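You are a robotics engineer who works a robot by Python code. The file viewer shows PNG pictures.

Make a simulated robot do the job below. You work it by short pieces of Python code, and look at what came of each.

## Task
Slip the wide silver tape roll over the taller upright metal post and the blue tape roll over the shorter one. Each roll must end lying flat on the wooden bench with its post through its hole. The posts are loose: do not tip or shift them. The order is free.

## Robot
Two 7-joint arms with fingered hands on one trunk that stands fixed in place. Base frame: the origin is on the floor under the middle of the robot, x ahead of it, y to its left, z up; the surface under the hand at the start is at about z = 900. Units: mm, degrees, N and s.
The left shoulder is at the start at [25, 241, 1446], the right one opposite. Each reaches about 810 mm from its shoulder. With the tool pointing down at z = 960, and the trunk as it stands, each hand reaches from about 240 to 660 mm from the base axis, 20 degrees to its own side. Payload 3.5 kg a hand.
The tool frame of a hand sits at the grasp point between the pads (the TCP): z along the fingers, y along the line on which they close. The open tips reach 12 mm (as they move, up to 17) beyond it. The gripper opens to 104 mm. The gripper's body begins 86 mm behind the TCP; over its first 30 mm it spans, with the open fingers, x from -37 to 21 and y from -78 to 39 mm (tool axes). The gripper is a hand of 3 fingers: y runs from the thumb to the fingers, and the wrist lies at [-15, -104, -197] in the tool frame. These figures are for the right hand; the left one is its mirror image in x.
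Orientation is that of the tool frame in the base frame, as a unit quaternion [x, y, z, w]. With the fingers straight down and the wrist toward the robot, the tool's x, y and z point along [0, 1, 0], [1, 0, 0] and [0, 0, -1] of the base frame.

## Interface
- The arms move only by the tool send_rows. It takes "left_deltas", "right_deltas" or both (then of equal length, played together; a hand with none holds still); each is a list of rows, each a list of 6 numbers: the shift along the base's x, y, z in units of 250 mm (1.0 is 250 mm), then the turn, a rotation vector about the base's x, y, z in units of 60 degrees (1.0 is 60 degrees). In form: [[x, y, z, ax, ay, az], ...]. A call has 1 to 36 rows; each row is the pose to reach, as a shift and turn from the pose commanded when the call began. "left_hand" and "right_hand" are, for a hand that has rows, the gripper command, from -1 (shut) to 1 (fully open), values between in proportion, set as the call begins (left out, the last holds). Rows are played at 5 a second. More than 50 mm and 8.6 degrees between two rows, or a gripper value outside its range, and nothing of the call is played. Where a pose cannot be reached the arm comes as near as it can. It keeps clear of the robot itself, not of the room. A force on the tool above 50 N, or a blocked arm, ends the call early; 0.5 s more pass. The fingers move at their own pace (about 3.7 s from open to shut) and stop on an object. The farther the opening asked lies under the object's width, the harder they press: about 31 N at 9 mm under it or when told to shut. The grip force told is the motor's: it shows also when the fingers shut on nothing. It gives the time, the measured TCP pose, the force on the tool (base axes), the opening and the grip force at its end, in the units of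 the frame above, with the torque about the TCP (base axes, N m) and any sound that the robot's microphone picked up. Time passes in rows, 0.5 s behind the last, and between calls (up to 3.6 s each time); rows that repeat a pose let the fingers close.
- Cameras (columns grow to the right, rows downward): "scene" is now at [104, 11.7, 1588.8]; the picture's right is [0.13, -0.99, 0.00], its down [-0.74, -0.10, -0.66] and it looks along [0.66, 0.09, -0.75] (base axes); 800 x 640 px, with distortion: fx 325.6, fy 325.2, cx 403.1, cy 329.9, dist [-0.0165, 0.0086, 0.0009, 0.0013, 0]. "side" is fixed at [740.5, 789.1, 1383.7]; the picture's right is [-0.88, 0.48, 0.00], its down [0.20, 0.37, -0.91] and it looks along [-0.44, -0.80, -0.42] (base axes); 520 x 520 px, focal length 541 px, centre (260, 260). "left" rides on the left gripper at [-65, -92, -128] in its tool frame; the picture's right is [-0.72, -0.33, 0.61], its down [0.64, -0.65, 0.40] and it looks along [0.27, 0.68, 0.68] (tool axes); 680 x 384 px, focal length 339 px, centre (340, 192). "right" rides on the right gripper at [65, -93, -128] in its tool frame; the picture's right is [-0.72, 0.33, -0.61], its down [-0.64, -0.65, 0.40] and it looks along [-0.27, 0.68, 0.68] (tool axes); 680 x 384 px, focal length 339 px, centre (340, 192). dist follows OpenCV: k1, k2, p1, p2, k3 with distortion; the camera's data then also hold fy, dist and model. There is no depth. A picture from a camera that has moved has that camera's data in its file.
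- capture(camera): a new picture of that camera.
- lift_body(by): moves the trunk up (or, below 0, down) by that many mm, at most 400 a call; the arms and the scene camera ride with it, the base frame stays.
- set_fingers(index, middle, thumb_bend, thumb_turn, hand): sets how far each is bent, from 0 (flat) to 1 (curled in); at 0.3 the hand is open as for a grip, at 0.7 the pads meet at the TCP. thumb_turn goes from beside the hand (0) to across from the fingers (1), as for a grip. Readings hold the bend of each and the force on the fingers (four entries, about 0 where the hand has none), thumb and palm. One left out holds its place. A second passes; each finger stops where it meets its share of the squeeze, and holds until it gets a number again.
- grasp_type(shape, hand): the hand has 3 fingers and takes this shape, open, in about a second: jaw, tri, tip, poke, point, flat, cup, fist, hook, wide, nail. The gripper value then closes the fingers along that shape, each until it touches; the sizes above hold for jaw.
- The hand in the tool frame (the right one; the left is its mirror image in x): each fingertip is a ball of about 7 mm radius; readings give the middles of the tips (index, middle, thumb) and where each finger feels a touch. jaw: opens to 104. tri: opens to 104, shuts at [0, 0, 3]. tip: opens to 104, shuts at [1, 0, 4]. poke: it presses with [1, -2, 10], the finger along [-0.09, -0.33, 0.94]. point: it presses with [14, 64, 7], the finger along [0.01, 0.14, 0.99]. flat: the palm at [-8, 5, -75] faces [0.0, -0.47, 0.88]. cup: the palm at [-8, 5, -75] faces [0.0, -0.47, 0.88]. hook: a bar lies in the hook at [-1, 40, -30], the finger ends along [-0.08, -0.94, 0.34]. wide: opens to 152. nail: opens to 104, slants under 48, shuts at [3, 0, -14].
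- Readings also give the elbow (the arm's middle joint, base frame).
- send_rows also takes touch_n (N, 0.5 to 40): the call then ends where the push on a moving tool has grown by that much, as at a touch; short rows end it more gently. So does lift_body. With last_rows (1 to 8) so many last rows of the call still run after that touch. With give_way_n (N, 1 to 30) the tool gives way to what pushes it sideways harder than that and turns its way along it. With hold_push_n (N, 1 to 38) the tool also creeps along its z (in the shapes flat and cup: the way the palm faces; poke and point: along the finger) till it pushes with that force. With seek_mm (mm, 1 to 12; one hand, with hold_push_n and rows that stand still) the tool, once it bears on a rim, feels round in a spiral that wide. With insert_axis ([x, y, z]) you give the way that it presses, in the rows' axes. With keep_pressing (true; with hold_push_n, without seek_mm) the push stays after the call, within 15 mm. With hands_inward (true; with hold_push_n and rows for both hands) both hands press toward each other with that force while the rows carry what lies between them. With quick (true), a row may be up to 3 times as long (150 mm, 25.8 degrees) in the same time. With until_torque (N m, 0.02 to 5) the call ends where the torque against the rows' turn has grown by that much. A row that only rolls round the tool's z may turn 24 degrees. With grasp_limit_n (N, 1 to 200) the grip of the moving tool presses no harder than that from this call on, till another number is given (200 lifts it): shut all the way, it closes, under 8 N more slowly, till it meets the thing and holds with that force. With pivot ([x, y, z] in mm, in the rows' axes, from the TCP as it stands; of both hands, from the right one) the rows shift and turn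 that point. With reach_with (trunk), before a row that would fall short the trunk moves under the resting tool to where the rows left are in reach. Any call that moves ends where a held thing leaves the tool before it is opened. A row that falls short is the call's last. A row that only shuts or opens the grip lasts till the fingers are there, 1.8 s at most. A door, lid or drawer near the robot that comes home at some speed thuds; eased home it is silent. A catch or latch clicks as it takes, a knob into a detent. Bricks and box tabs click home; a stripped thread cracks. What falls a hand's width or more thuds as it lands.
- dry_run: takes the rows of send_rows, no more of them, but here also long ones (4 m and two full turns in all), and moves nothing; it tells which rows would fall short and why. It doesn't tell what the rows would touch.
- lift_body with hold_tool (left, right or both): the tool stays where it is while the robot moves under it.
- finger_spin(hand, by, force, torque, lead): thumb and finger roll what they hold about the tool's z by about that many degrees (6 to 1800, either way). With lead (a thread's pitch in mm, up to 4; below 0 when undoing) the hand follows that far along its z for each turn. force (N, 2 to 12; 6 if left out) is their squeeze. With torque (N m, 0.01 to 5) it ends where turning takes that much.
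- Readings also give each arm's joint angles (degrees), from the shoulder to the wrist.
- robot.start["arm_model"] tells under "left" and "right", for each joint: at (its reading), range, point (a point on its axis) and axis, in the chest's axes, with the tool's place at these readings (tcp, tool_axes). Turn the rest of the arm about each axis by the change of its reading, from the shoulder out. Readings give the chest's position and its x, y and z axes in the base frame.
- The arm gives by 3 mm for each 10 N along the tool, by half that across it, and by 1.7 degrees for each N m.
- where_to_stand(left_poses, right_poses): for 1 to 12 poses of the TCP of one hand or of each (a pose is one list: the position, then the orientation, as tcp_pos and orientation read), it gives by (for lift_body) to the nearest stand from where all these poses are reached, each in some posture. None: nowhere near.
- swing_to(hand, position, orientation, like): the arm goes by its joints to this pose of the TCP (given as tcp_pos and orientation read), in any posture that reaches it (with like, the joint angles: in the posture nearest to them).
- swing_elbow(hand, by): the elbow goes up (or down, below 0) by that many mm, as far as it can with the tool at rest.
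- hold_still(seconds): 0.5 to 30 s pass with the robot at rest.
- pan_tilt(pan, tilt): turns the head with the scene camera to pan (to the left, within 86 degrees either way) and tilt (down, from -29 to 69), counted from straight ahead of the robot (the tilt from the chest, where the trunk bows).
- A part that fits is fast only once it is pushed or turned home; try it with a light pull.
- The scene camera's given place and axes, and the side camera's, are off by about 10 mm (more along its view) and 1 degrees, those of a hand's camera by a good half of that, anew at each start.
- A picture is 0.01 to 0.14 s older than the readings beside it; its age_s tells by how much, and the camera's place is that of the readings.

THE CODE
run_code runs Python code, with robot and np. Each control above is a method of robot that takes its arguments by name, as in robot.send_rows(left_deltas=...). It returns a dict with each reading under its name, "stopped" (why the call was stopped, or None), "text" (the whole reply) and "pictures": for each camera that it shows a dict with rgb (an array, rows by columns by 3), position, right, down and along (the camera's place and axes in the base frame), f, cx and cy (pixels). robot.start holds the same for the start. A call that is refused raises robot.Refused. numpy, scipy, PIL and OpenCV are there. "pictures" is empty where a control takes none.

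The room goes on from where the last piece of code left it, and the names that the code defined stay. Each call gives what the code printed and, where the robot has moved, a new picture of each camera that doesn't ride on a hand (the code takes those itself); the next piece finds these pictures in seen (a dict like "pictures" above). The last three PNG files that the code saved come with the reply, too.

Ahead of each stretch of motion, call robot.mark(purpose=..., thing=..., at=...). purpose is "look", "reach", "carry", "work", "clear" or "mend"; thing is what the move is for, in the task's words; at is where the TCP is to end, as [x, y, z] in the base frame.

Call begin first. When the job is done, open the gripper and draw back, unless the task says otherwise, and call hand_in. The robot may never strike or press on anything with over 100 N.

Request:
begin()

```text
The code runs in /workdir/runs/start0.
time: 0.0
left_tcp_pos: [357.6, 271.8, 1212.7]
left_orientation: [0.708, 0.706, -0.001, 0.0]
left_ft_force: [0.2, -0.3, -0.5]
left_wrist_torque: [-0.01, -0.01, 0.0]
left_finger_gap: 103.7
left_gripper_force: 0.1
left_shape: jaw
left_bend: [0.3, 0.3, 0.3, 0.97]
left_finger forces: [0.0, 0.0, 0.1, 0.0, 0.0, 0.1]
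left_fingertips: [[-6.0, 57.7, 3.1], [11.8, 59.2, 4.4], [-0.2, -59.4, 1.7]]
left_joint angles: [12.7, 26.0, 1.6, 143.8, 26.7, -114.4, 21.9]
left_elbow: [109.2, 370.4, 1185.6]
right_tcp_pos: [542.2, -94.1, 1262.2]
right_orientation: [0.707, 0.707, -0.001, 0.0]
right_ft_force: [0.3, 0.3, -0.1]
right_wrist_torque: [0.01, 0.0, 0.0]
right_finger_gap: 103.8
right_gripper_force: 0.0
right_shape: jaw
right_bend: [0.3, 0.3, 0.3, 0.97]
right_finger forces: [0.0, 0.1, 0.0, 0.0, 0.0, 0.1]
right_fingertips: [[5.7, 57.9, 3.2], [-10.9, 59.2, 3.8], [-0.2, -59.0, 2.1]]
right_joint angles: [57.7, 11.6, -39.8, 95.0, 21.9, -102.7, 41.2]
right_elbow: [290.3, -281.7, 1301.9]
trunk travel left (down, up): [-540.0, 214.0]
chest position: [4.4, -0.2, 1445.4]
chest axes: [[0.9999, -0.0004, -0.0137], [0.0004, 1.0, 0.0], [0.0137, 0.0, 0.9999]]
head pan, tilt: [7.7, 48.5]
at 0 s; pictures: scene, side
```

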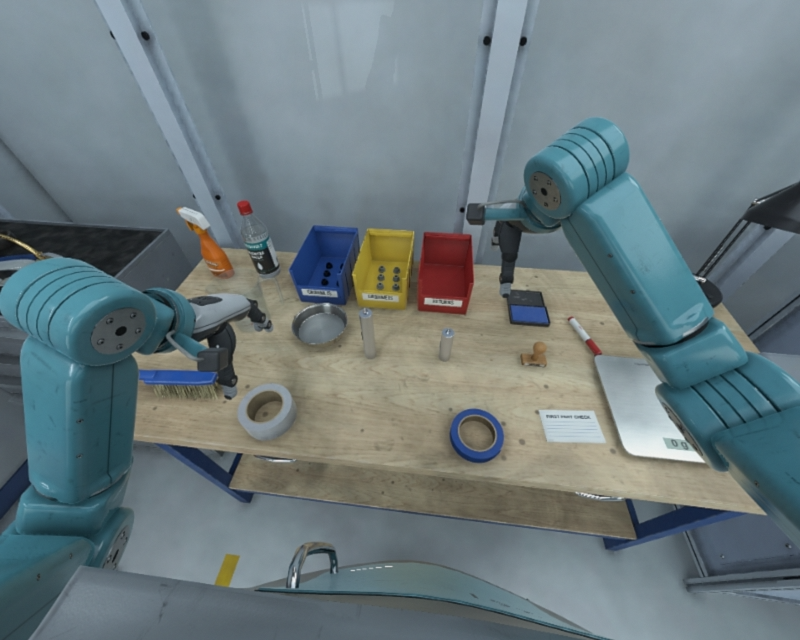

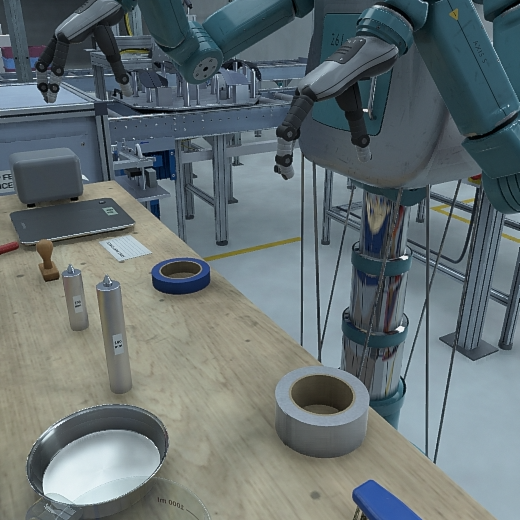

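```python
import cv2, json
from PIL import Image
S=robot.start
print(S.keys())
for k,p in S['pictures'].items():
    print(k,{a:(b if a!='rgb' else b.shape) for a,b in p.items()})
print(S['arm_model'])
def save(img,name,box=None,sc=1):
    im=Image.fromarray(np.asarray(img).astype(np.uint8))
    if box: im=im.crop(box)
    if sc!=1: im=im.resize((int(im.width*sc),int(im.height*sc)),Image.LANCZOS)
    im.save(name)
P0=S['pictures']
save(P0['scene']['rgb'],'a.png',(220,280,540,480),4)
save(P0['side']['rgb'],'b.png',(20,230,400,480),3)
hl=robot.capture(camera='left'); hr=robot.capture(camera='right')
print(hl.keys())
print(hl['text'])
save(np.vstack([hl['pictures']['left']['rgb'],hr['pictures']['right']['rgb']]),'c.png')
```

```text
dict_keys(['stopped', 'text', 'time', 'left_tcp_pos', 'left_orientation', 'left_ft_force', 'left_wrist_torque', 'left_finger_gap', 'left_gripper_force', 'left_shape', 'left_bend', 'left_finger forces', 'left_fingertips', 'left_joint angles', 'left_elbow', 'right_tcp_pos', 'right_orientation', 'right_ft_force', 'right_wrist_torque', 'right_finger_gap', 'right_gripper_force', 'right_shape', 'right_bend', 'right_finger forces', 'right_fingertips', 'right_joint angles', 'right_elbow', 'trunk travel left (down, up)', 'chest position', 'chest axes', 'head pan, tilt', 'pictures', 'arm_model'])
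scene {'position': array([ 104. ,   11.7, 1588.8]), 'right': array([ 0.1331, -0.9911,  0.    ]), 'down': array([-0.7419, -0.0996, -0.6631]), 'along': array([ 0.6572,  0.0882, -0.7485]), 'f': 325.6, 'cx': 403.1, 'cy': 329.9, 'fy': 325.2, 'dist': array([-0.0165,  0.0086,  0.0009,  0.0013,  0.    ]), 'model': 'radial', 'age_s': 0.044, 'rgb': (640, 800, 3)}
right {'position': array([ 450.3,  -28.3, 1391. ]), 'right': array([ 0.3252, -0.7186,  0.6147]), 'down': array([-0.6528, -0.6409, -0.4038]), 'along': array([ 0.6842, -0.27  , -0.6775]), 'f': 338.7, 'cx': 340.0, 'cy': 192.0, 'age_s': 0.029, 'rgb': (384, 680, 3)}
left {'position': array([ 265.2,  208.2, 1341.4]), 'right': array([-0.3272, -0.7189, -0.6134]), 'down': array([-0.6518,  0.6417, -0.4043]), 'along': array([ 0.6842,  0.2676, -0.6785]), 'f': 338.7, 'cx': 340.0, 'cy': 192.0, 'age_s': 0.038, 'rgb': (384, 680, 3)}
side {'position': array([ 740.5,  789.1, 1383.7]), 'right': array([-0.8774,  0.4797,  0.    ]), 'down': array([ 0.2007,  0.3671, -0.9082]), 'along': array([-0.4357, -0.7969, -0.4184]), 'f': 541.1, 'cx': 260.0, 'cy': 260.0, 'age_s': 0.04, 'rgb': (520, 520, 3)}
{'left': {'at': [12.71, 26.02, 1.55, 143.81, 26.7, -114.42, 21.9], 'range': [[-66.0, 170.0], [-23.0, 147.0], [-147.0, 147.0], [2.0, 144.0], [-164.0, 164.0], [-115.0, 115.0], [-172.0, 172.0]], 'point': [[20.0, 173.5, 0.0], [20.0, 240.5, 0.0], [37.9, 280.2, -79.3], [107.6, 373.5, -257.7], [170.4, 351.3, -192.0], [248.9, 287.0, -32.2], [282.6, 286.9, -75.7]], 'axis': [[0.0, -1.0, 0.0], [0.9755, 0.0, 0.22], [-0.1977, -0.4386, 0.8767], [0.1229, -0.8983, -0.4218], [-0.4146, 0.3397, -0.8442], [-0.2954, -0.9277, -0.2282], [-0.6123, 0.0005, 0.7907]], 'slides': [False, False, False, False, False, False, False], 'tcp': [355.9, 271.8, -228.1], 'tool_axes': [[0.0006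, 1.0, -0.0002], [0.9999, -0.0006, 0.0131], [0.0131, -0.0002, -0.9999]]}, 'right': {'at': [57.74, 11.61, -39.84, 95.0, 21.9, -102.74, 41.2], 'range': [[-66.0, 170.0], [-23.0, 147.0], [-147.0, 147.0], [2.0, 144.0], [-164.0, 164.0], [-115.0, 115.0], [-172.0, 172.0]], 'point': [[20.0, -173.5, 0.0], [20.0, -240.5, 0.0], [94.9, -258.7, -47.3], [284.7, -283.2, -141.0], [349.4, -230.1, -98.9], [433.5, -108.5, 19.2], [467.2, -108.5, -24.3]], 'axis': [[0.0, -1.0, 0.0], [-0.5337, 0.0, -0.8456], [0.8283, -0.2013, -0.5228], [0.2113, -0.7521, 0.6243], [0.4447, 0.6427, 0.6238], [0.5207, -0.7522, 0.4038], [0.6128, -0.0001, -0.7903]], 'slides': [False, False, False, False, False, False, False], 'tcp': [540.7, -93.4, -176.6], 'tool_axes': [[-0.0002, 1.0, -0.0002], [0.9999, 0.0002, 0.0138], [0.0138, -0.0002, -0.9999]]}}
dict_keys(['stopped', 'text', 'taken', 'pictures'])
taken
at 0 s; pictures: a.png, b.png, c.png
```

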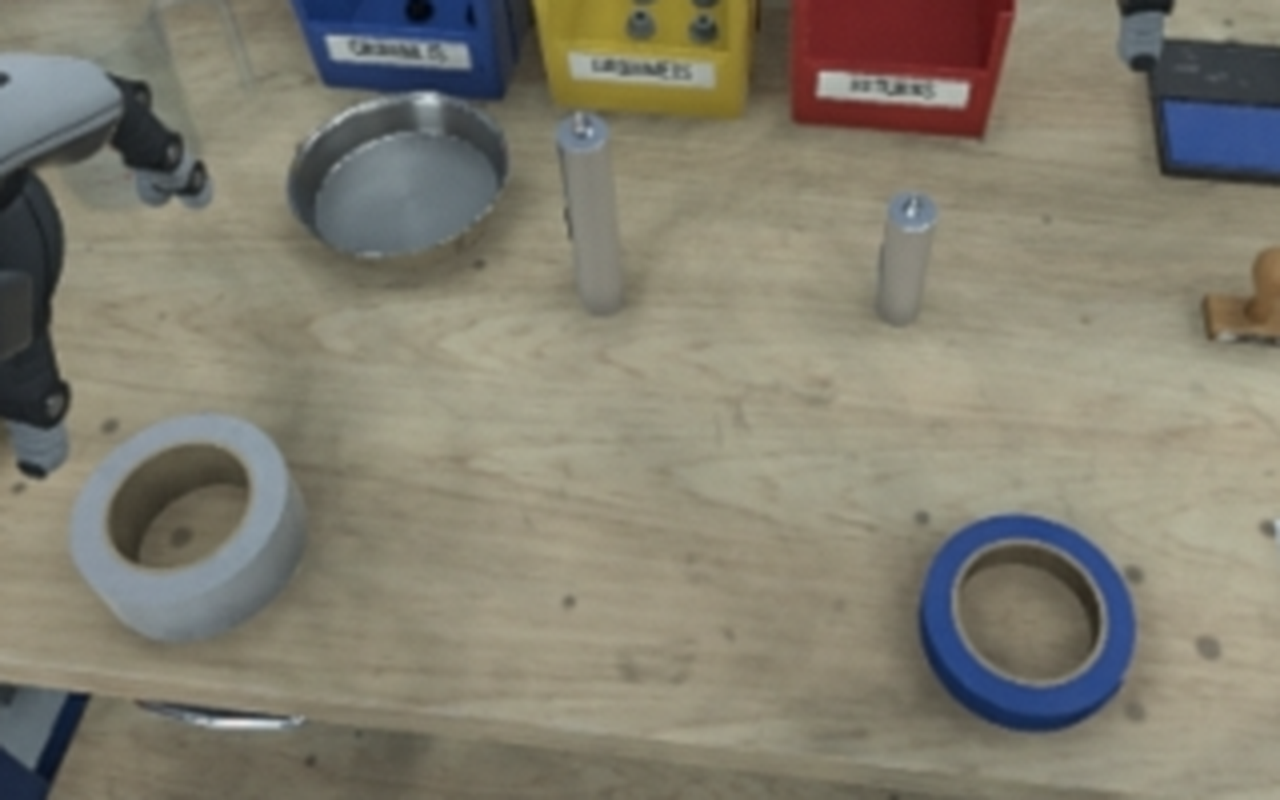

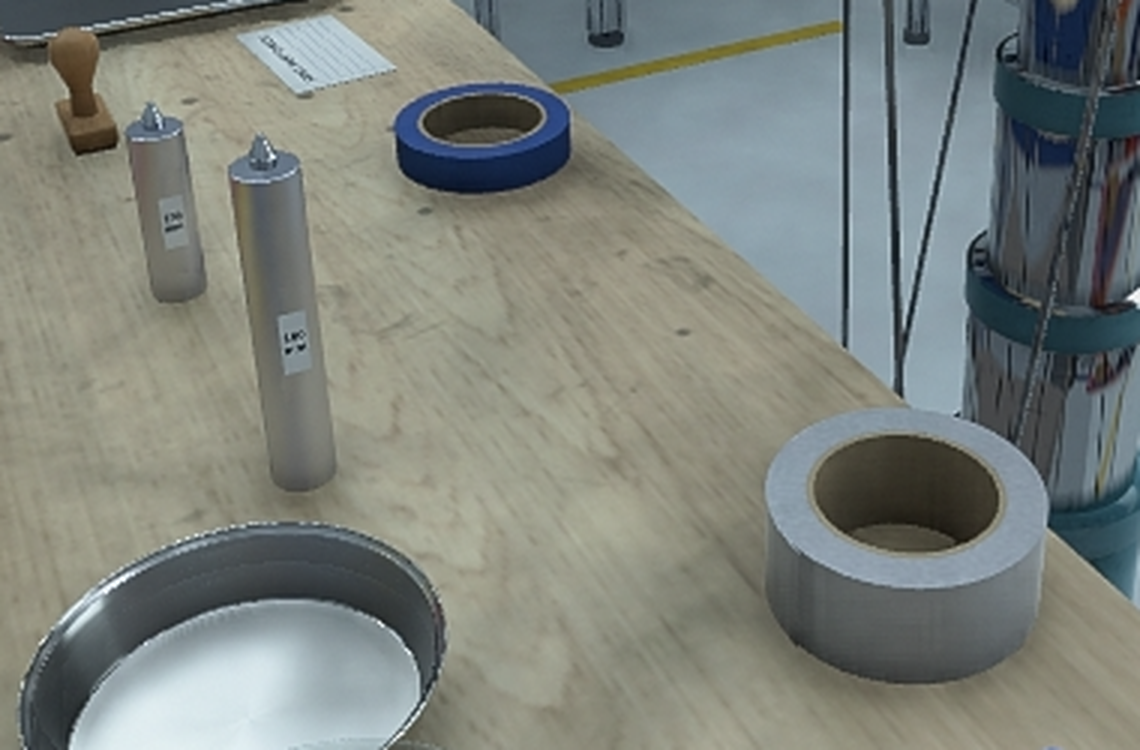

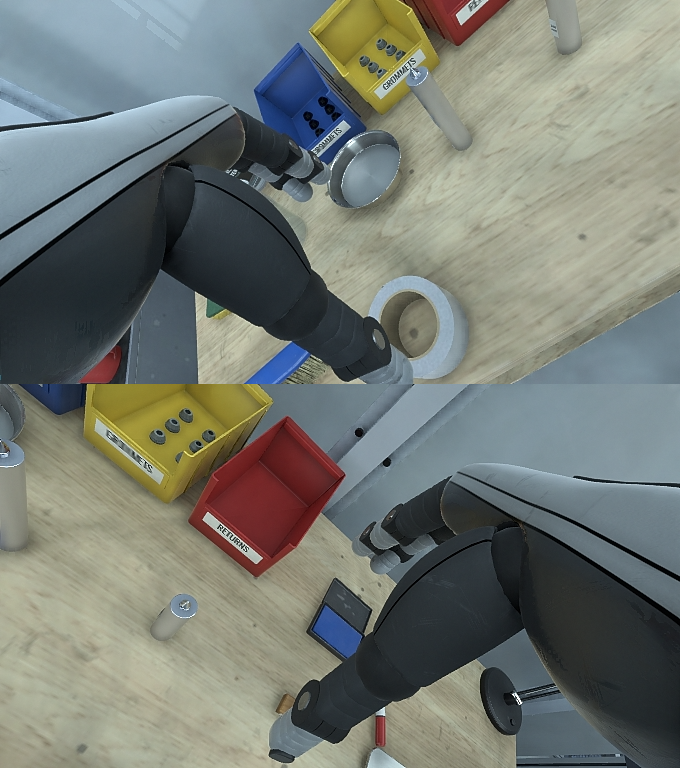

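```python
def proj(c,X):
    X=np.atleast_2d(np.array(X,float)); d=X-c['position']
    x=d@c['right']/(d@c['along']); y=d@c['down']/(d@c['along'])
    if 'dist' in c:
        k1,k2,p1,p2,k3=c['dist']; r2=x*x+y*y
        rad=1+k1*r2+k2*r2**2+k3*r2**3
        x,y=x*rad+2*p1*x*y+p2*(r2+2*x*x), y*rad+p1*(r2+2*y*y)+2*p2*x*y
    return np.c_[c['f']*x+c['cx'], c.get('fy',c['f'])*y+c['cy']]
def ray(c,uv):
    K=np.array([[c['f'],0,c['cx']],[0,c.get('fy',c['f']),c['cy']],[0,0,1]])
    p=cv2.undistortPoints(np.array(uv,float).reshape(-1,1,2),K,np.array(c.get('dist',np.zeros(5)),float)).reshape(-1,2)
    d=p[:,:1]*c['right']+p[:,1:]*c['down']+c['along']
    return d/np.linalg.norm(d,axis=1,keepdims=True)
def onz(c,uv,z):
    d=ray(c,uv); return c['position']+d*((z-c['position'][2])/d[:,2:])
def tri(obs):
    A=np.zeros((3,3));b=np.zeros(3)
    for c,uv in obs:
        d=ray(c,uv)[0]; M=np.eye(3)-np.outer(d,d); A+=M; b+=M@c['position']
    X=np.linalg.solve(A,b)
    return X,[np.round(proj(c,X)[0]-uv,1) for c,uv in obs]
from PIL import ImageDraw
def grid(img,name,box,sc,step=10):
    im=Image.fromarray(np.asarray(img).astype(np.uint8)).crop(box)
    im=im.resize((im.width*sc,im.height*sc),Image.BICUBIC)
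    d=ImageDraw.Draw(im)
    for u in range((box[0]//step+1)*step,box[2],step):
        x=(u-box[0]+.5)*sc; d.line([x,0,x,8],fill=(255,0,0)); d.text((x-8,9),str(u),fill=(255,0,0))
    for v in range((box[1]//step+1)*step,box[3],step):
        y=(v-box[1]+.5)*sc; d.line([0,y,8,y],fill=(255,0,0)); d.text((10,y-5),str(v),fill=(255,0,0))
    im.save(name)
save(P0['left']['rgb'],'a.png',(320,0,680,384),3)
save(P0['right']['rgb'],'b.png',(0,0,400,384),3)
save(P0['side']['rgb'],'c.png',(0,150,450,520),3)
```

```text
at 0 s; pictures: a.png, b.png, c.png
```

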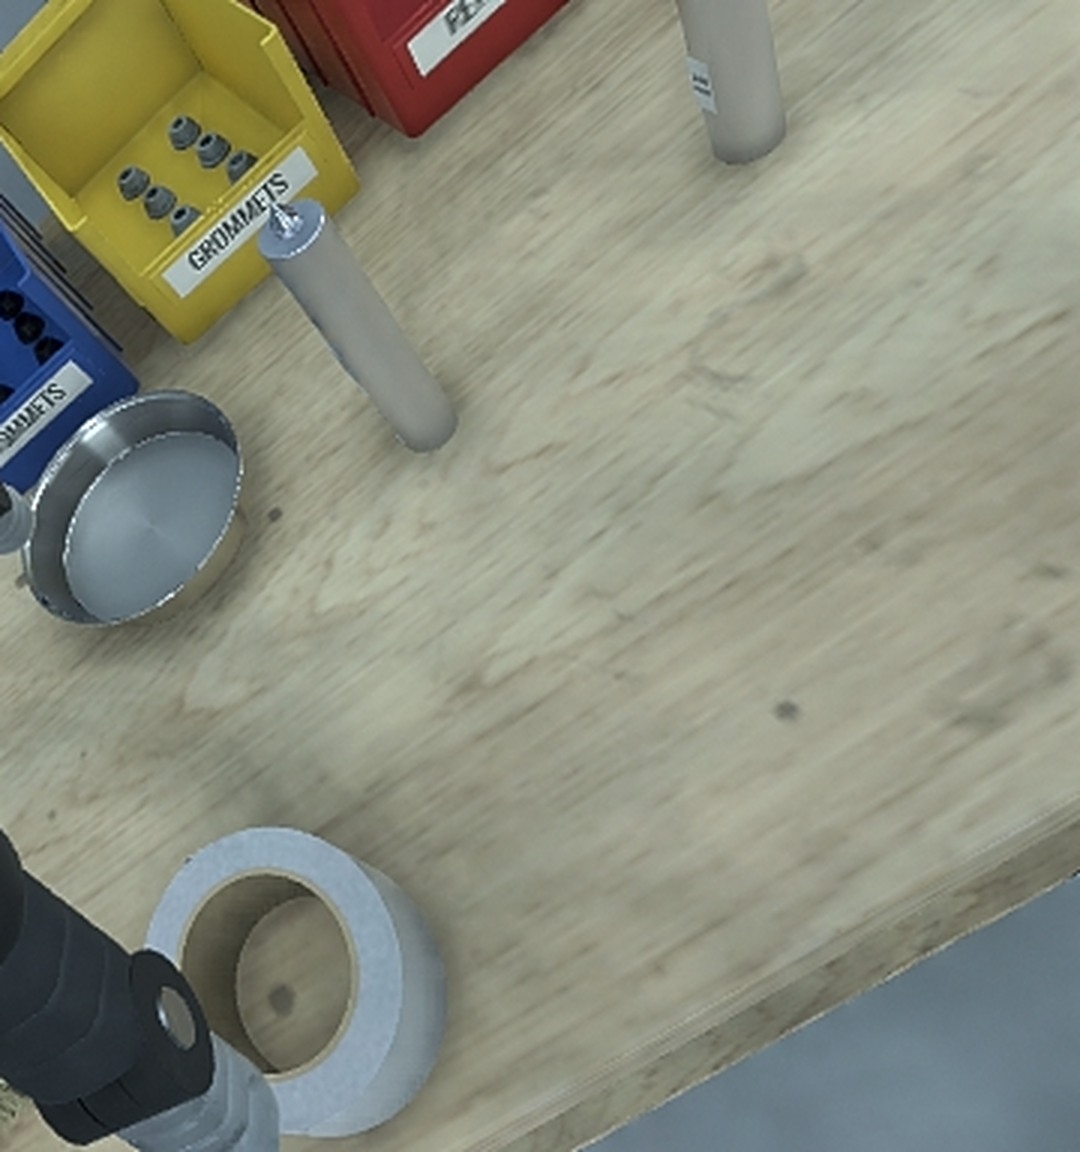

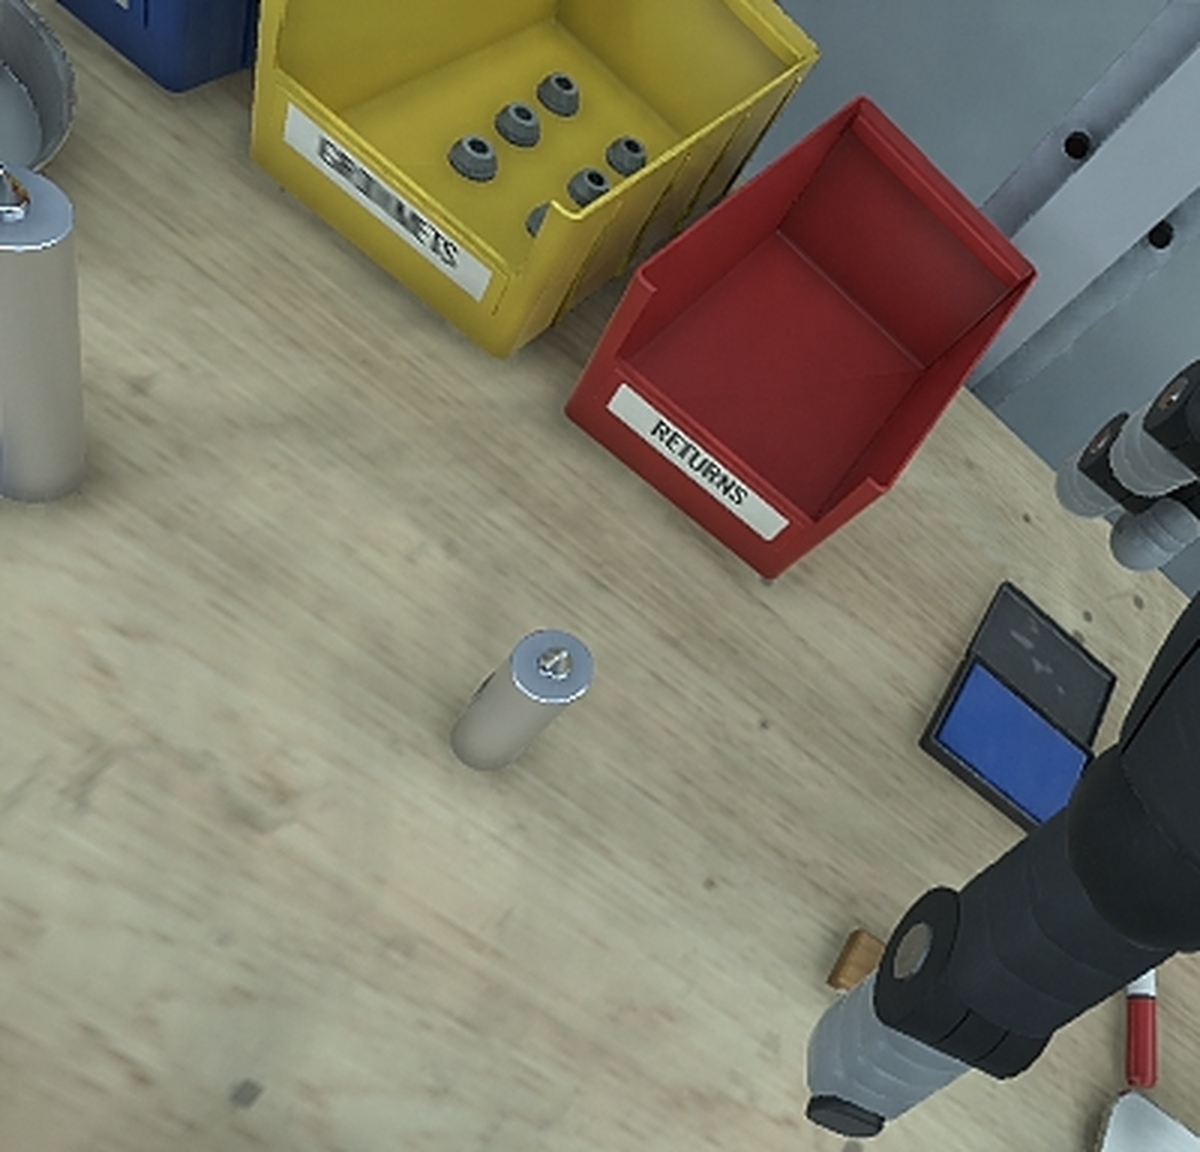

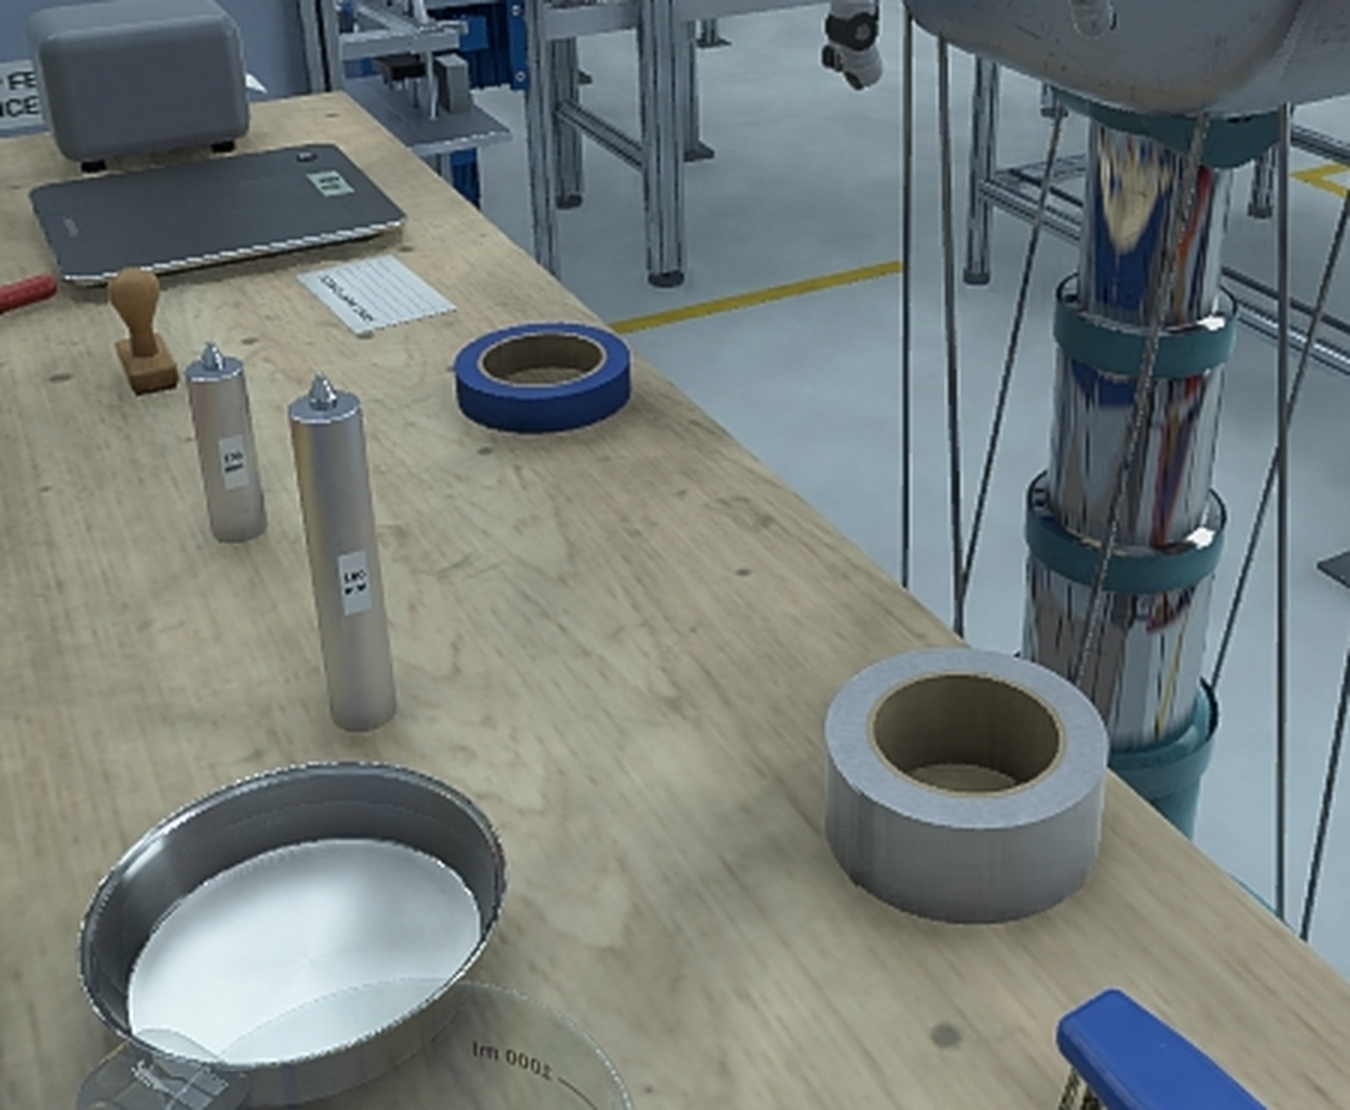

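```python
from scipy.optimize import least_squares
from scipy.spatial.transform import Rotation as Rot
sc_=lambda x,y:(220+x/4,280+y/4)
lf_=lambda x,y:(320+x/3,y/3)
rt_=lambda x,y:(x/3,y/3)
sd_=lambda x,y:(x/3,150+y/3)
OBS={
'kA':{'scene':sc_(569,602),'left':lf_(787,711),'side':sd_(743,572)},
'kB':{'scene':sc_(922,518),'right':rt_(246,1092),'side':sd_(485,451)},
'kC':{'scene':sc_(478,264),'left':lf_(275,515)},
'kD':{'scene':sc_(181,537),'left':lf_(282,999)},
'kE':{'scene':sc_(110,426),'side':sd_(944,1035)},
'kF':{'scene':sc_(1047,218),'right':rt_(764,723)},
'kG':{'scene':sc_(1085,319),'right':rt_(710,883)},
'tall':{'scene':sc_(583,135),'left':lf_(292,230),'side':sd_(325,406)},
'short':{'scene':sc_(912,214),'right':rt_(552,666),'side':sd_(215,368)},
'r1':{'scene':sc_(818,70),'right':rt_(622,383),'left':lf_(408,45)},
'r2':{'scene':sc_(970,82),'right':rt_(789,521)},
'r3':{'scene':sc_(966,108),'right':rt_(770,541)},
'r4':{'scene':sc_(816,97),'right':rt_(607,406),'left':lf_(423,76)},
'y1':{'scene':sc_(570,53),'right':rt_(289,102),'left':lf_(163,274)},
'y2':{'scene':sc_(714,64),'right':rt_(492,274),'left':lf_(299,147)},
'y3':{'scene':sc_(714,89),'right':rt_(479,302),'left':lf_(318,173)},
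'y4':{'scene':sc_(570,79),'right':rt_(284,139),'left':lf_(182,297)},
}
for k,o in OBS.items():
    X,e=tri([(P0[c],uv) for c,uv in o.items()]); print(k,X.round(1),e)
def tips(r,h):
    R=Rot.from_quat(r[h+'_orientation']); return np.array(r[h+'_tcp_pos'])+R.apply(np.array(r[h+'_fingertips']))
def overlay(c,name,pts,box,sc,lines=()):
    im=Image.fromarray(np.asarray(c['rgb']).astype(np.uint8)).crop(box)
    im=im.resize((int(im.width*sc),int(im.height*sc)),Image.BICUBIC); d=ImageDraw.Draw(im)
    if len(pts):
      for u,v in (proj(c,pts)-box[:2])*sc: d.ellipse([u-2,v-2,u+2,v+2],fill=(255,0,0))
    for L in lines:
        q=(proj(c,L)-box[:2])*sc; d.line([tuple(a) for a in q],fill=(255,0,0))
    if name: im.save(name)
    return im
T=np.vstack([tips(S,'left'),tips(S,'right')])
overlay(P0['side'],'a.png',T,(0,0,400,220),3.5)
overlay(P0['scene'],'b.png',T,(200,250,640,470),3.5)
print(proj(P0['side'],T),proj(P0['scene'],T))
```

```text
kA [402.9 143.1 903.2] [array([ 0.1, -1.6]), array([ 2.5, -3.7]), array([3.7, 1.8])]
kB [483.4 -48.3 904.6] [array([-0., -3.]), array([-1.4,  5.7]), array([1.1, 1.7])]
kC [613.4 249.  921.7] [array([-0. , -0.6]), array([0.8, 0.6])]
kD [435.1 400.5 846. ] [array([ 1. , -0.8]), array([-0. ,  2.1])]
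kE [477.  443.3 901.6] [array([ 2.1, -1.4]), array([5. , 0.8])]
kF [ 745.8 -133.3  872.5] [array([ 0.3, -0. ]), array([-0.3, -0.2])]
kG [ 650.4 -154.1  881.6] [array([ 0.2, -0. ]), array([-0.2, -0.1])]
tall [ 610.7  161.2 1061.3] [array([ 1.9, -1.8]), array([-1.6, -1. ]), array([5.2, 3. ])]
short [ 630.9  -27.7 1003.6] [array([ 0.6, -3.2]), array([-1.8,  3.5]), array([1.8, 2. ])]
r1 [784.7  37.2 963.9] [array([ 1.8, -0.6]), array([-3.3,  4.9]), array([-5.5,  0. ])]
r2 [837.3 -70.8 914.3] [array([0.2, 0. ]), array([-0.2, -0.3])]
r3 [839.9 -71.8 884.5] [array([0.2, 0. ]), array([-0.2, -0.3])]
r4 [785.7  37.3 939. ] [array([ 1.8, -1.2]), array([-3.5,  5.4]), array([-5.2,  0.5])]
y1 [784.4 216.2 964.1] [array([ 1.5, -2. ]), array([-3.3,  6.2]), array([-3.5,  0.9])]
y2 [787.  112.3 961.1] [array([ 1.5, -1.3]), array([-3.1,  5.2]), array([-4.1,  0.5])]
y3 [785.6 112.1 938.8] [array([ 1.6, -1.5]), array([-3.2,  5.4]), array([-4.2,  0.7])]
y4 [785.7 217.5 939. ] [array([ 1.9, -2.4]), array([-4. ,  5.7]), array([-3.2,  1.5])]
[[289.32983629 174.98536452]
 [296.29893978 180.06992041]
 [371.79294548 162.58733936]
 [ 61.75044884 102.21365001]
 [ 58.88291799 101.20103545]
 [136.5298845   95.53154236]] [[269.65892762 326.94752035]
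 [259.67184237 325.69260438]
 [229.92032806 390.07198677]
 [498.3536566  249.77664084]
 [507.95493748 250.38676759]
 [507.26579852 294.5886807 ]]
at 0 s; pictures: a.png, b.png
```

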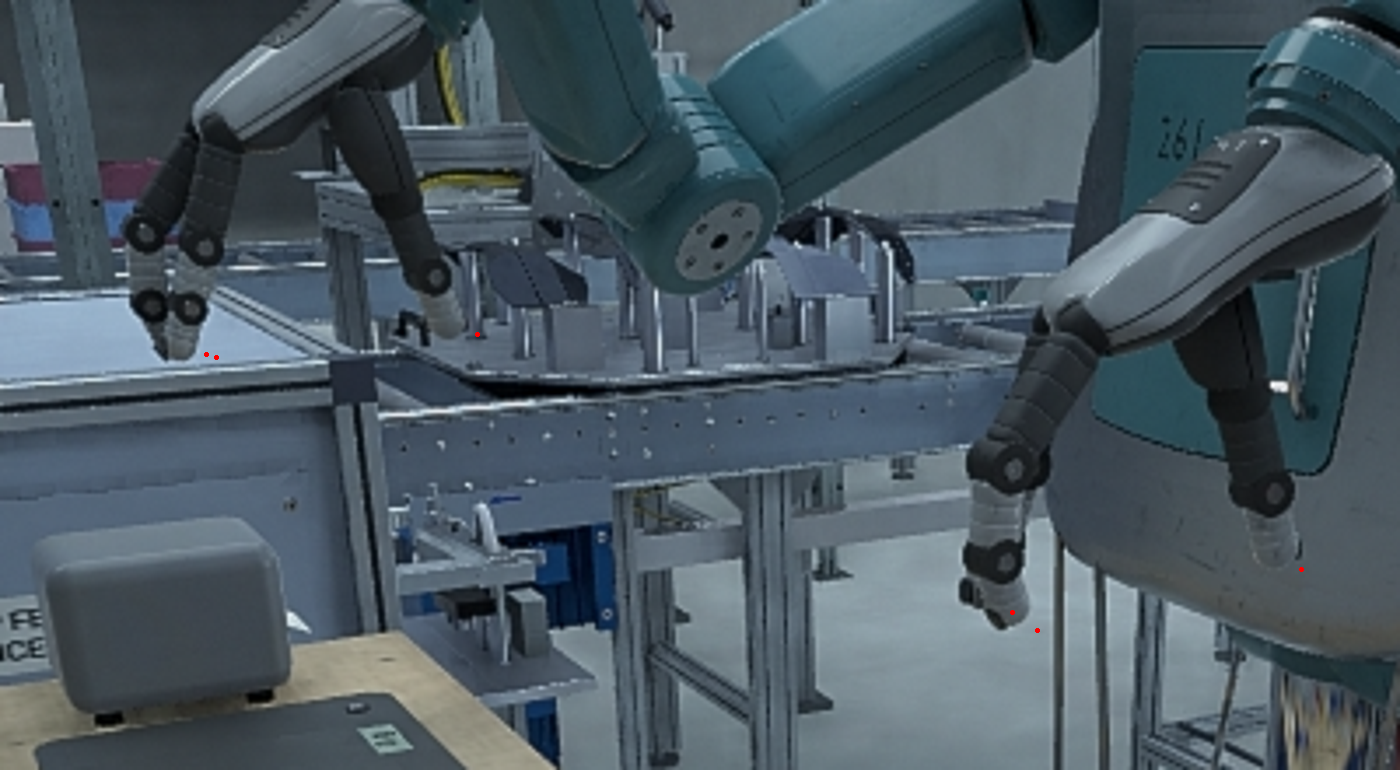

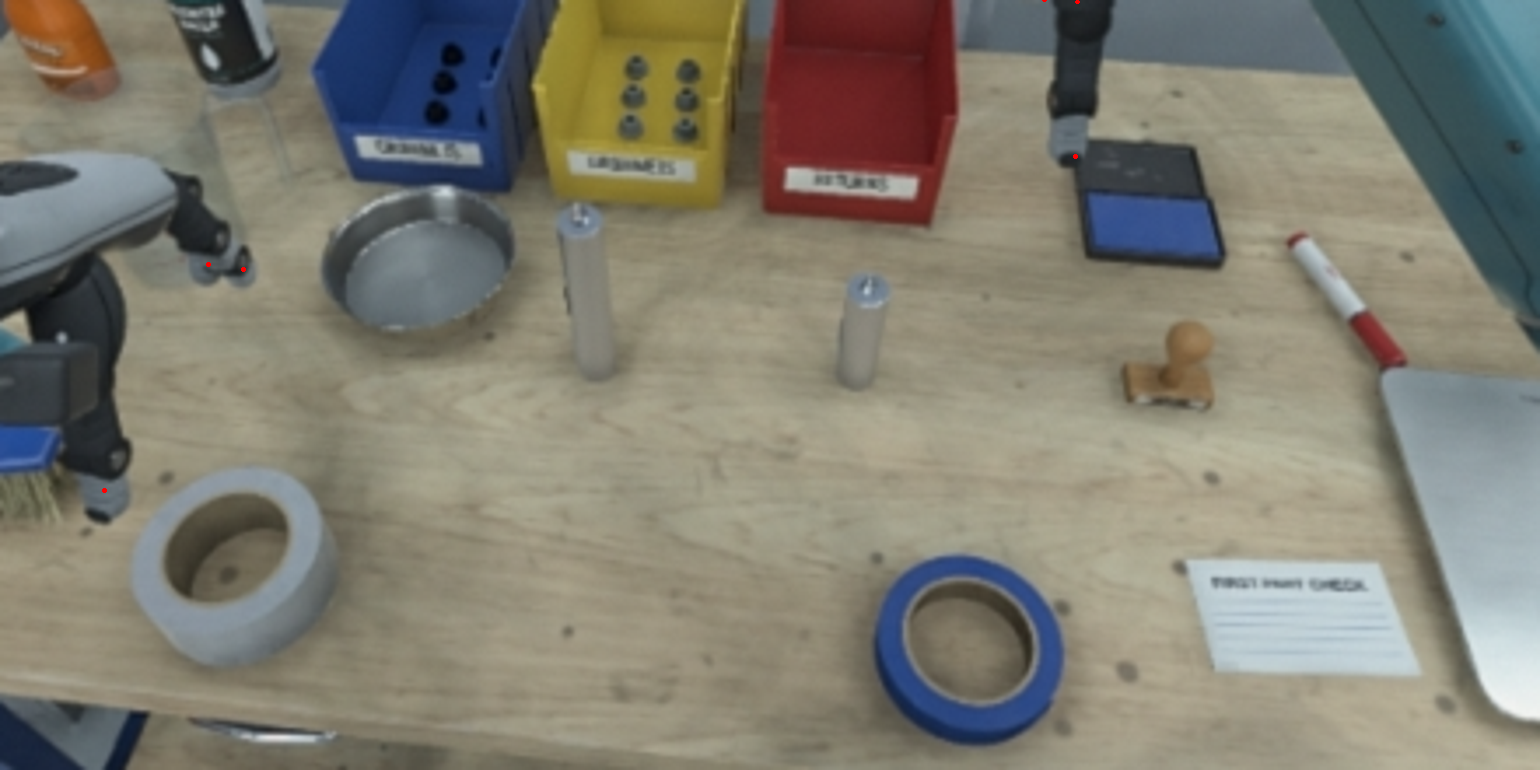

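```python
s2=lambda x,y:(200+x/3.5,250+y/3.5)
OBS.update({'kc1':{'scene':s2(1186,560),'side':sd_(359,336)},'kc2':{'scene':s2(1381,563),'side':sd_(297,274)},
'kc3':{'scene':s2(1420,675),'side':sd_(390,255)},'kc4':{'scene':s2(1215,672),'side':sd_(456,309)},
'kH':{'scene':s2(1212,478),'side':sd_(249,341)}})
FIX=[('side',T[1],(288,173.7)),('side',T[2],(364.9,156.6)),('side',T[3],(51.4,98.6)),('side',T[5],(128,92.3)),
('scene',T[2],(229.7,392.9)),('scene',T[5],(505.4,292.3)),('scene',T[0],(268.6,327.7)),('scene',T[1],(258.6,327.1))]
CN=['scene','side','left','right']
def corr(c,p):
    B=np.c_[c['right'],c['down'],c['along']]
    U,_,Vt=np.linalg.svd(B);B=U@Vt
    B2=B@Rot.from_rotvec(np.radians(p[3:])).as_matrix()
    o=dict(c); o['position']=c['position']+B@p[:3]; o['right'],o['down'],o['along']=B2.T; return o
names=list(OBS)
x0=np.r_[np.zeros(24),900,np.concatenate([tri([(P0[c],uv) for c,uv in OBS[k].items()])[0] for k in names])]
def res(x):
    C={n:corr(P0[n],x[6*i:6*i+6]) for i,n in enumerate(CN)}
    r=[]
    for i,n in enumerate(CN):
        s=np.array([6,6,9,.6,.6,.6])*(1 if i<2 else .6); r+=list(x[6*i:6*i+6]/s)
    r.append((x[24]-900)/8)
    for j,k in enumerate(names):
        X=x[25+3*j:28+3*j]
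        if k[0]=='k': r.append((X[2]-x[24])/.3)
        for c,uv in OBS[k].items(): r+=list((proj(C[c],X)[0]-uv)/.5)
    for c,X,uv in FIX: r+=list((proj(C[c],X)[0]-uv)/1.5)
    return np.array(r)
sol=least_squares(res,x0); x=sol.x
cov=np.linalg.inv(sol.jac.T@sol.jac); sd=np.sqrt(np.diag(cov))
print(sol.cost,len(sol.fun)-len(x)); print(x[:24].reshape(4,6).round(2),x[24],sd[24])
for j,k in enumerate(names): print(k,x[25+3*j:28+3*j].round(1),sd[25+3*j:28+3*j].round(1))
CP={n:x[6*i:6*i+6] for i,n in enumerate(CN)}; ZT=x[24]
C0={n:corr(P0[n],CP[n]) for n in CN}
print(sol.fun[-16:].round(1))
grid(P0['side']['rgb'],'a.png',(265,355,380,465),10)
grid(P0['side']['rgb'],'b.png',(140,245,220,305),14)
grid(P0['scene']['rgb'],'c.png',(440,400,515,470),14)
```

```text
21.239992548786475 70
[[-3.06  1.14 -0.03  0.05  0.46  1.07]
 [ 4.87  4.56  4.15 -0.11  0.31  0.56]
 [ 1.6   0.09 -1.75 -0.28 -0.14 -0.66]
 [-3.05  7.47 -3.1  -0.53 -0.27 -0.25]] 901.3807018770627 2.0506766095268523
kA [401.4 145.3 901.3] [1.6 1.7 2.1]
kB [474.8 -48.7 901.3] [1.8 2.1 2.1]
kC [630.8 252.3 901.4] [2.5 1.9 2.1]
kD [414.8 375.5 901.4] [1.9 2.  2.1]
kE [480.  447.3 901.5] [2.  2.  2.1]
kF [ 713.2 -130.5  901.4] [2.6 2.7 2.1]
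kG [ 627.8 -151.6  901.4] [2.3 2.6 2.1]
tall [ 607.7  161.7 1060.8] [1.6 1.6 1.5]
short [ 622.4  -29.8 1000.5] [1.7 2.  1.8]
r1 [778.2  35.  963.5] [3.5 2.1 3.4]
r2 [779.1 -69.7 964. ] [7.7 2.6 8.7]
r3 [783.7 -71.  934.3] [7.5 2.7 8.9]
r4 [778.8  35.1 939.9] [3.6 2.2 3.7]
y1 [776.6 213.3 965.8] [3.5 2.1 3.3]
y2 [779.7 110.1 962. ] [3.5 2.  3.3]
y3 [777.8 109.7 940.5] [3.5 2.  3.5]
y4 [778.1 214.  941.1] [3.6 2.1 3.6]
kc1 [ 494.7 -250.7  901.3] [2.1 3.1 2.1]
kc2 [ 505.9 -378.4  901.5] [2.3 3.8 2.1]
kc3 [ 431.8 -382.2  901.4] [2.3 3.8 2.1]
kc4 [ 420.6 -257.6  901.4] [2.  3.1 2.1]
kH [ 562.7 -279.5  901.3] [2.2 3.3 2.1]
[ 0.3  0.3 -0.3 -0.2  0.7  0.2  0.  -0.3  0.2  0.   0.2 -0.  -0.   0.8
 -0.1  0.5]
at 0 s; pictures: a.png, b.png, c.png
```

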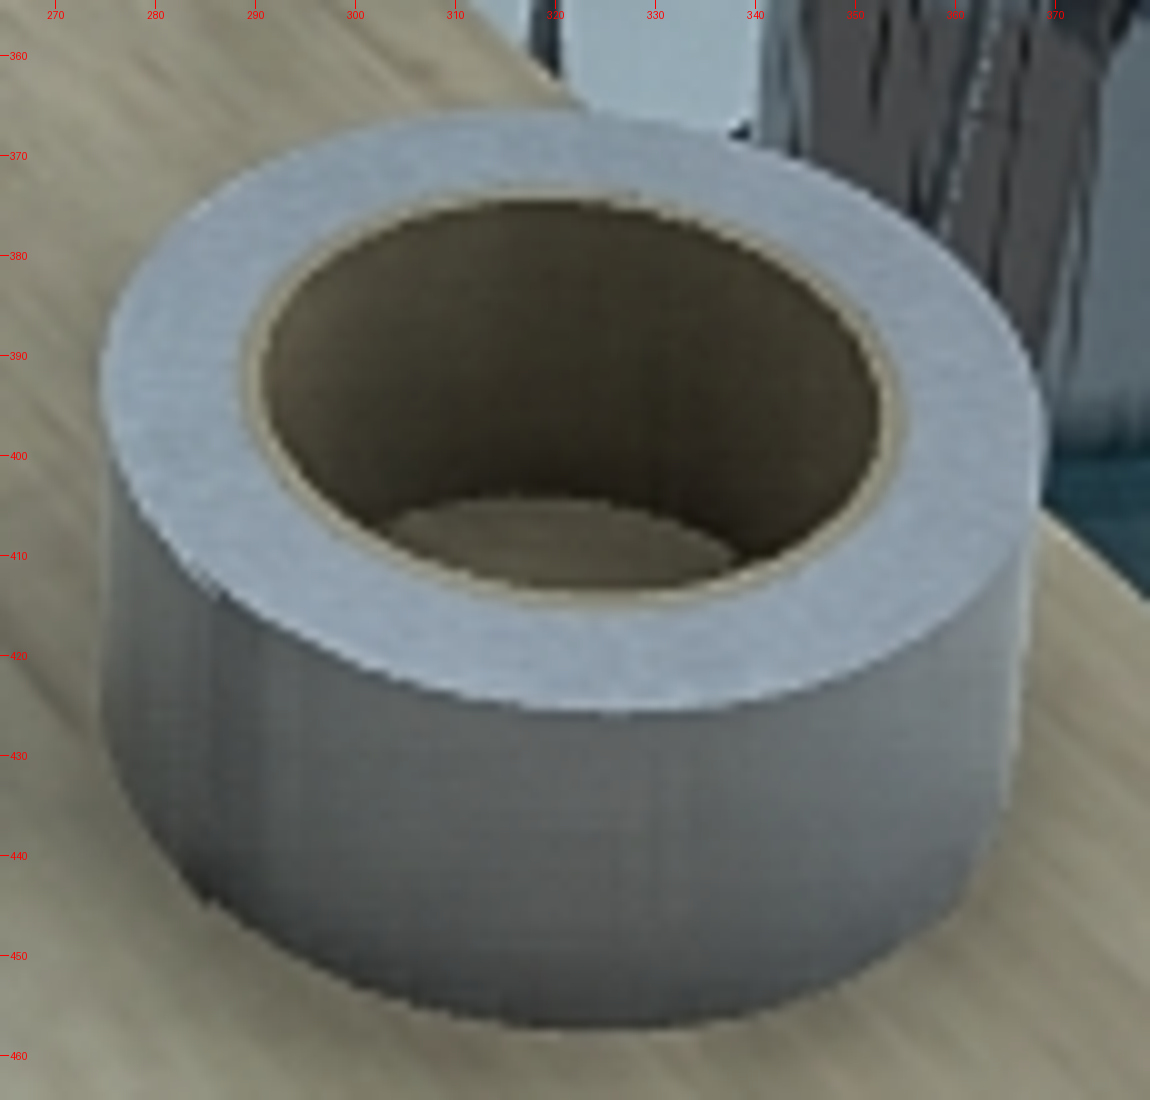

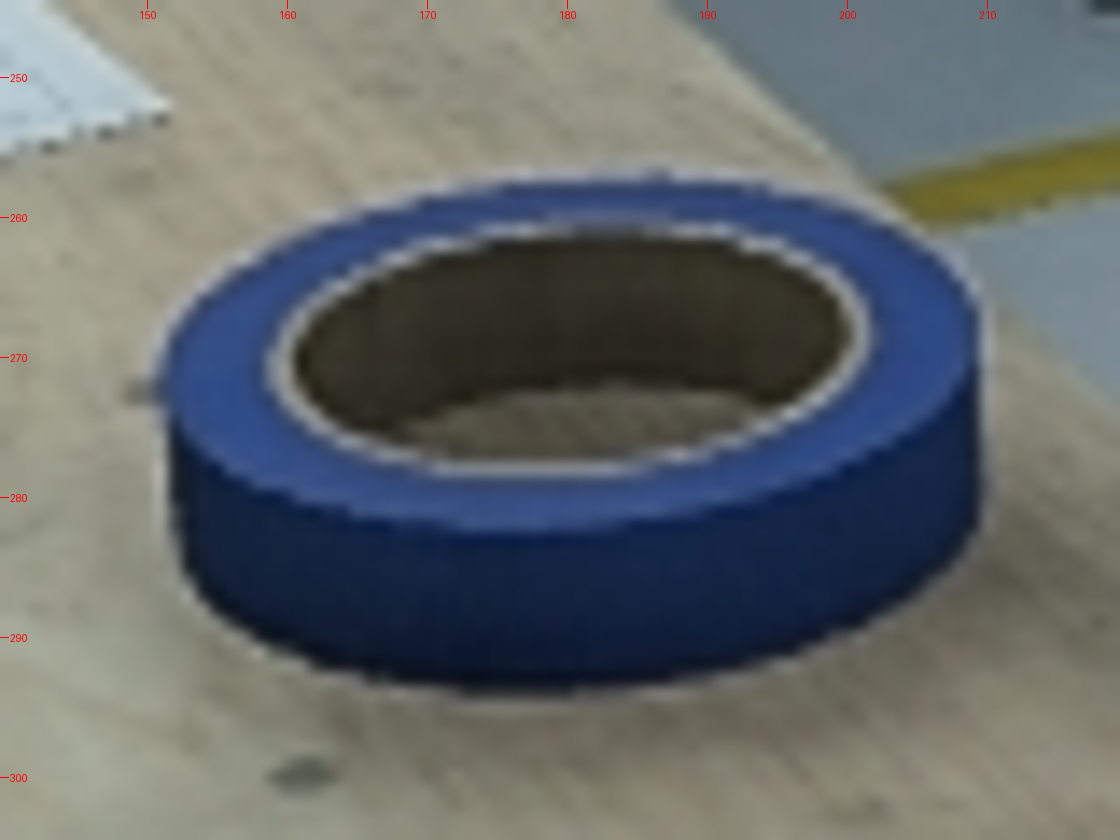

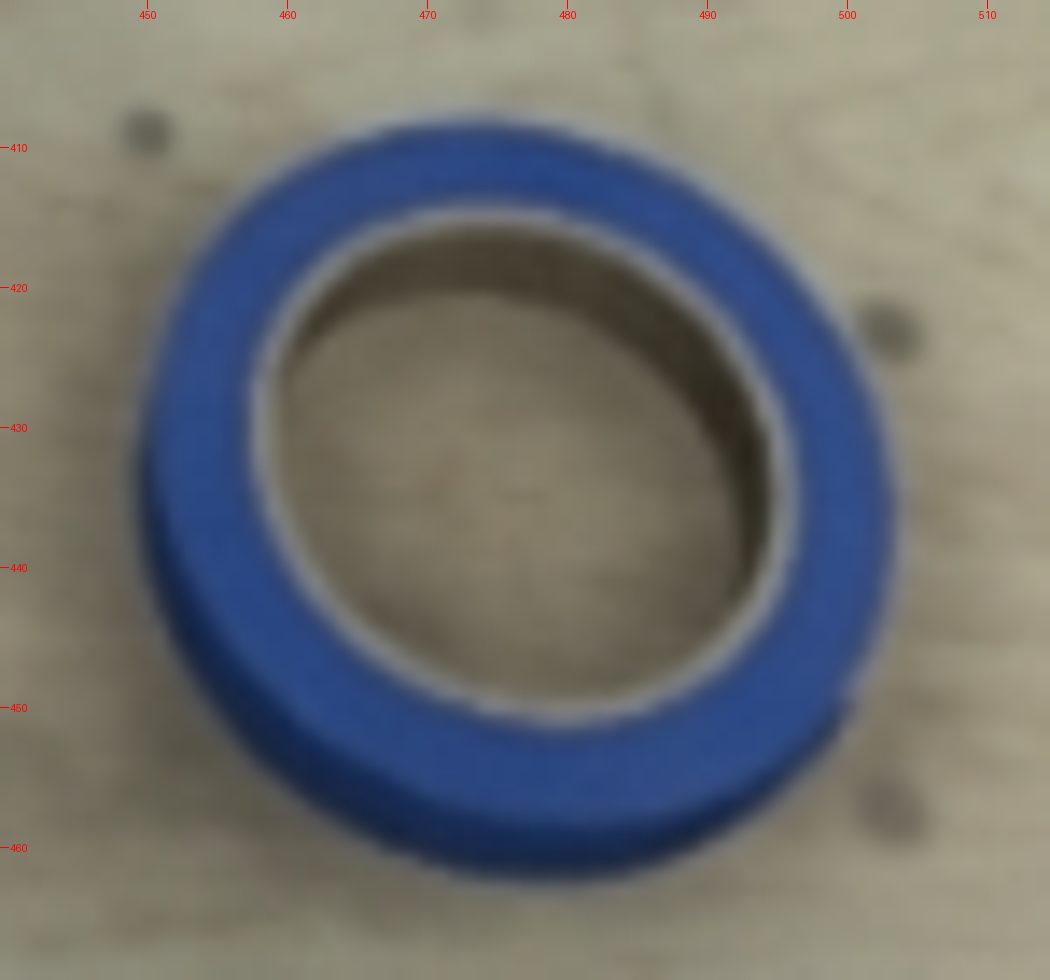

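```python
def circ(c,r,z,n=60):
    t=np.linspace(0,2*np.pi,n); return np.c_[c[0]+r*np.cos(t),c[1]+r*np.sin(t),np.full(n,z)]
A=lambda pts,o,s:np.array(pts)/s+o
def fitroll(data,x0):
    def f(p):
        r=[]
        for cam,kind,uv in data:
            z=ZT+(p[4] if kind[1]=='t' else 0); R=p[2] if kind[0]=='o' else p[3]
            X=onz(cam,uv,z); r+=list(np.linalg.norm(X[:,:2]-p[:2],axis=1)-R)
        return r
    s=least_squares(f,x0); return s.x,np.std(s.fun)
sv=[(C0['side'],'ot',A([(102,380),(200,200),(500,108),(800,160),(1045,420),(900,650),(620,712),(300,640)],(265,355),10)),
(C0['side'],'it',A([(262,380),(350,250),(540,198),(770,255),(882,410),(790,545),(600,592),(370,525)],(265,355),10)),
(C0['side'],'ob',A([(130,800),(300,965),(600,1030),(850,980),(960,900)],(265,355),10)),
(C0['side'],'ib',A([(420,510),(540,495),(680,522)],(265,355),10)),
(C0['left'],'ot',[lf_(270,827),lf_(190,862),lf_(400,980),lf_(370,880)]),
(C0['left'],'it',[lf_(270,873),lf_(353,975),lf_(185,945),lf_(285,1073)])]
SV,e=fitroll(sv,[410,370,58,38,48]);print(SV,e)
bl=[(C0['side'],'ot',A([(165,385),(300,240),(600,177),(850,207),(980,325),(800,487),(520,533),(280,495)],(140,245),14)),
(C0['side'],'it',A([(295,365),(600,235),(850,325),(540,460)],(140,245),14)),
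(C0['side'],'ob',A([(230,620),(520,695),(800,645),(940,565)],(140,245),14)),
(C0['scene'],'ot',A([(480,118),(250,205),(155,450),(300,725),(590,825),(895,520),(760,245)],(440,400),14)),
(C0['scene'],'it',A([(490,226),(275,430),(560,702),(770,490),(680,292)],(440,400),14)),
(C0['scene'],'ob',A([(550,882),(300,790),(185,655)],(440,400),14))]
BL,e=fitroll(bl,[420,-100,55,38,24]);print(BL,e)
TALL=x[25+3*names.index('tall'):][:3].copy(); SHORT=x[25+3*names.index('short'):][:3].copy()
def roll_lines(p,z0=None):
    z0=ZT if z0 is None else z0
    return [circ(p,p[2],z0),circ(p,p[2],z0+p[4]),circ(p,p[3],z0+p[4])]
def post_lines(p): return [circ(p,15,ZT),circ(p,15,p[2]),np.array([p,p+[0,0,15]])]
L=roll_lines(SV)+roll_lines(BL)+post_lines(TALL)+post_lines(SHORT)
# pan rim
pan=[(C0['side'],'ot',[sd_(80,950),sd_(330,762),sd_(505,870),sd_(200,800),sd_(250,1065)]),(C0['left'],'ot',[lf_(170,391),lf_(243,470),lf_(100,625),lf_(22,560),lf_(80,435)]),(C0['scene'],'ot',[sc_(289,185),sc_(420,93),sc_(509,160),sc_(380,257)])]
PAN,e=fitroll(pan,[680,300,75,38,35]);print(PAN,e)
L.append(circ(PAN,PAN[2],ZT+PAN[4]))
print(tri([(C0['side'],sd_(321,373)),(C0['left'],lf_(275,205))]))
overlay(C0['side'],'a.png',[],(0,230,400,520),3.5,L)
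overlay(C0['left'],'b.png',[],(320,0,680,384),3,L)
overlay(C0['scene'],'c.png',[],(130,250,600,480),3,L)
print('brush',onz(C0['scene'],[(218,398),(216,375)],ZT),onz(C0['scene'],[(218,380)],ZT+60),'stamp',onz(C0['scene'],[(521,362)],ZT))
```

```text
[411.26503464 359.58882883  57.44436021  37.65452025  48.36110778] 0.4971694859071268
[ 414.07106733 -103.75720035   55.77366953   37.29133349   23.23899576] 0.8318239689776993
[671.42933085 311.1167018   74.35524278  38.          42.67767532] 0.9352742607606263
(array([ 607.42135812,  161.6316759 , 1076.38509745]), [array([0., 0.]), array([-0., -0.])])
brush [[442.2747908  505.59892136 901.38070188]
 [504.29785279 543.06319528 901.38070188]] [[456.77301539 485.52352769 961.38070188]] stamp [[ 630.23288345 -227.39834589  901.38070188]]
at 0 s; pictures: a.png, b.png, c.png
```

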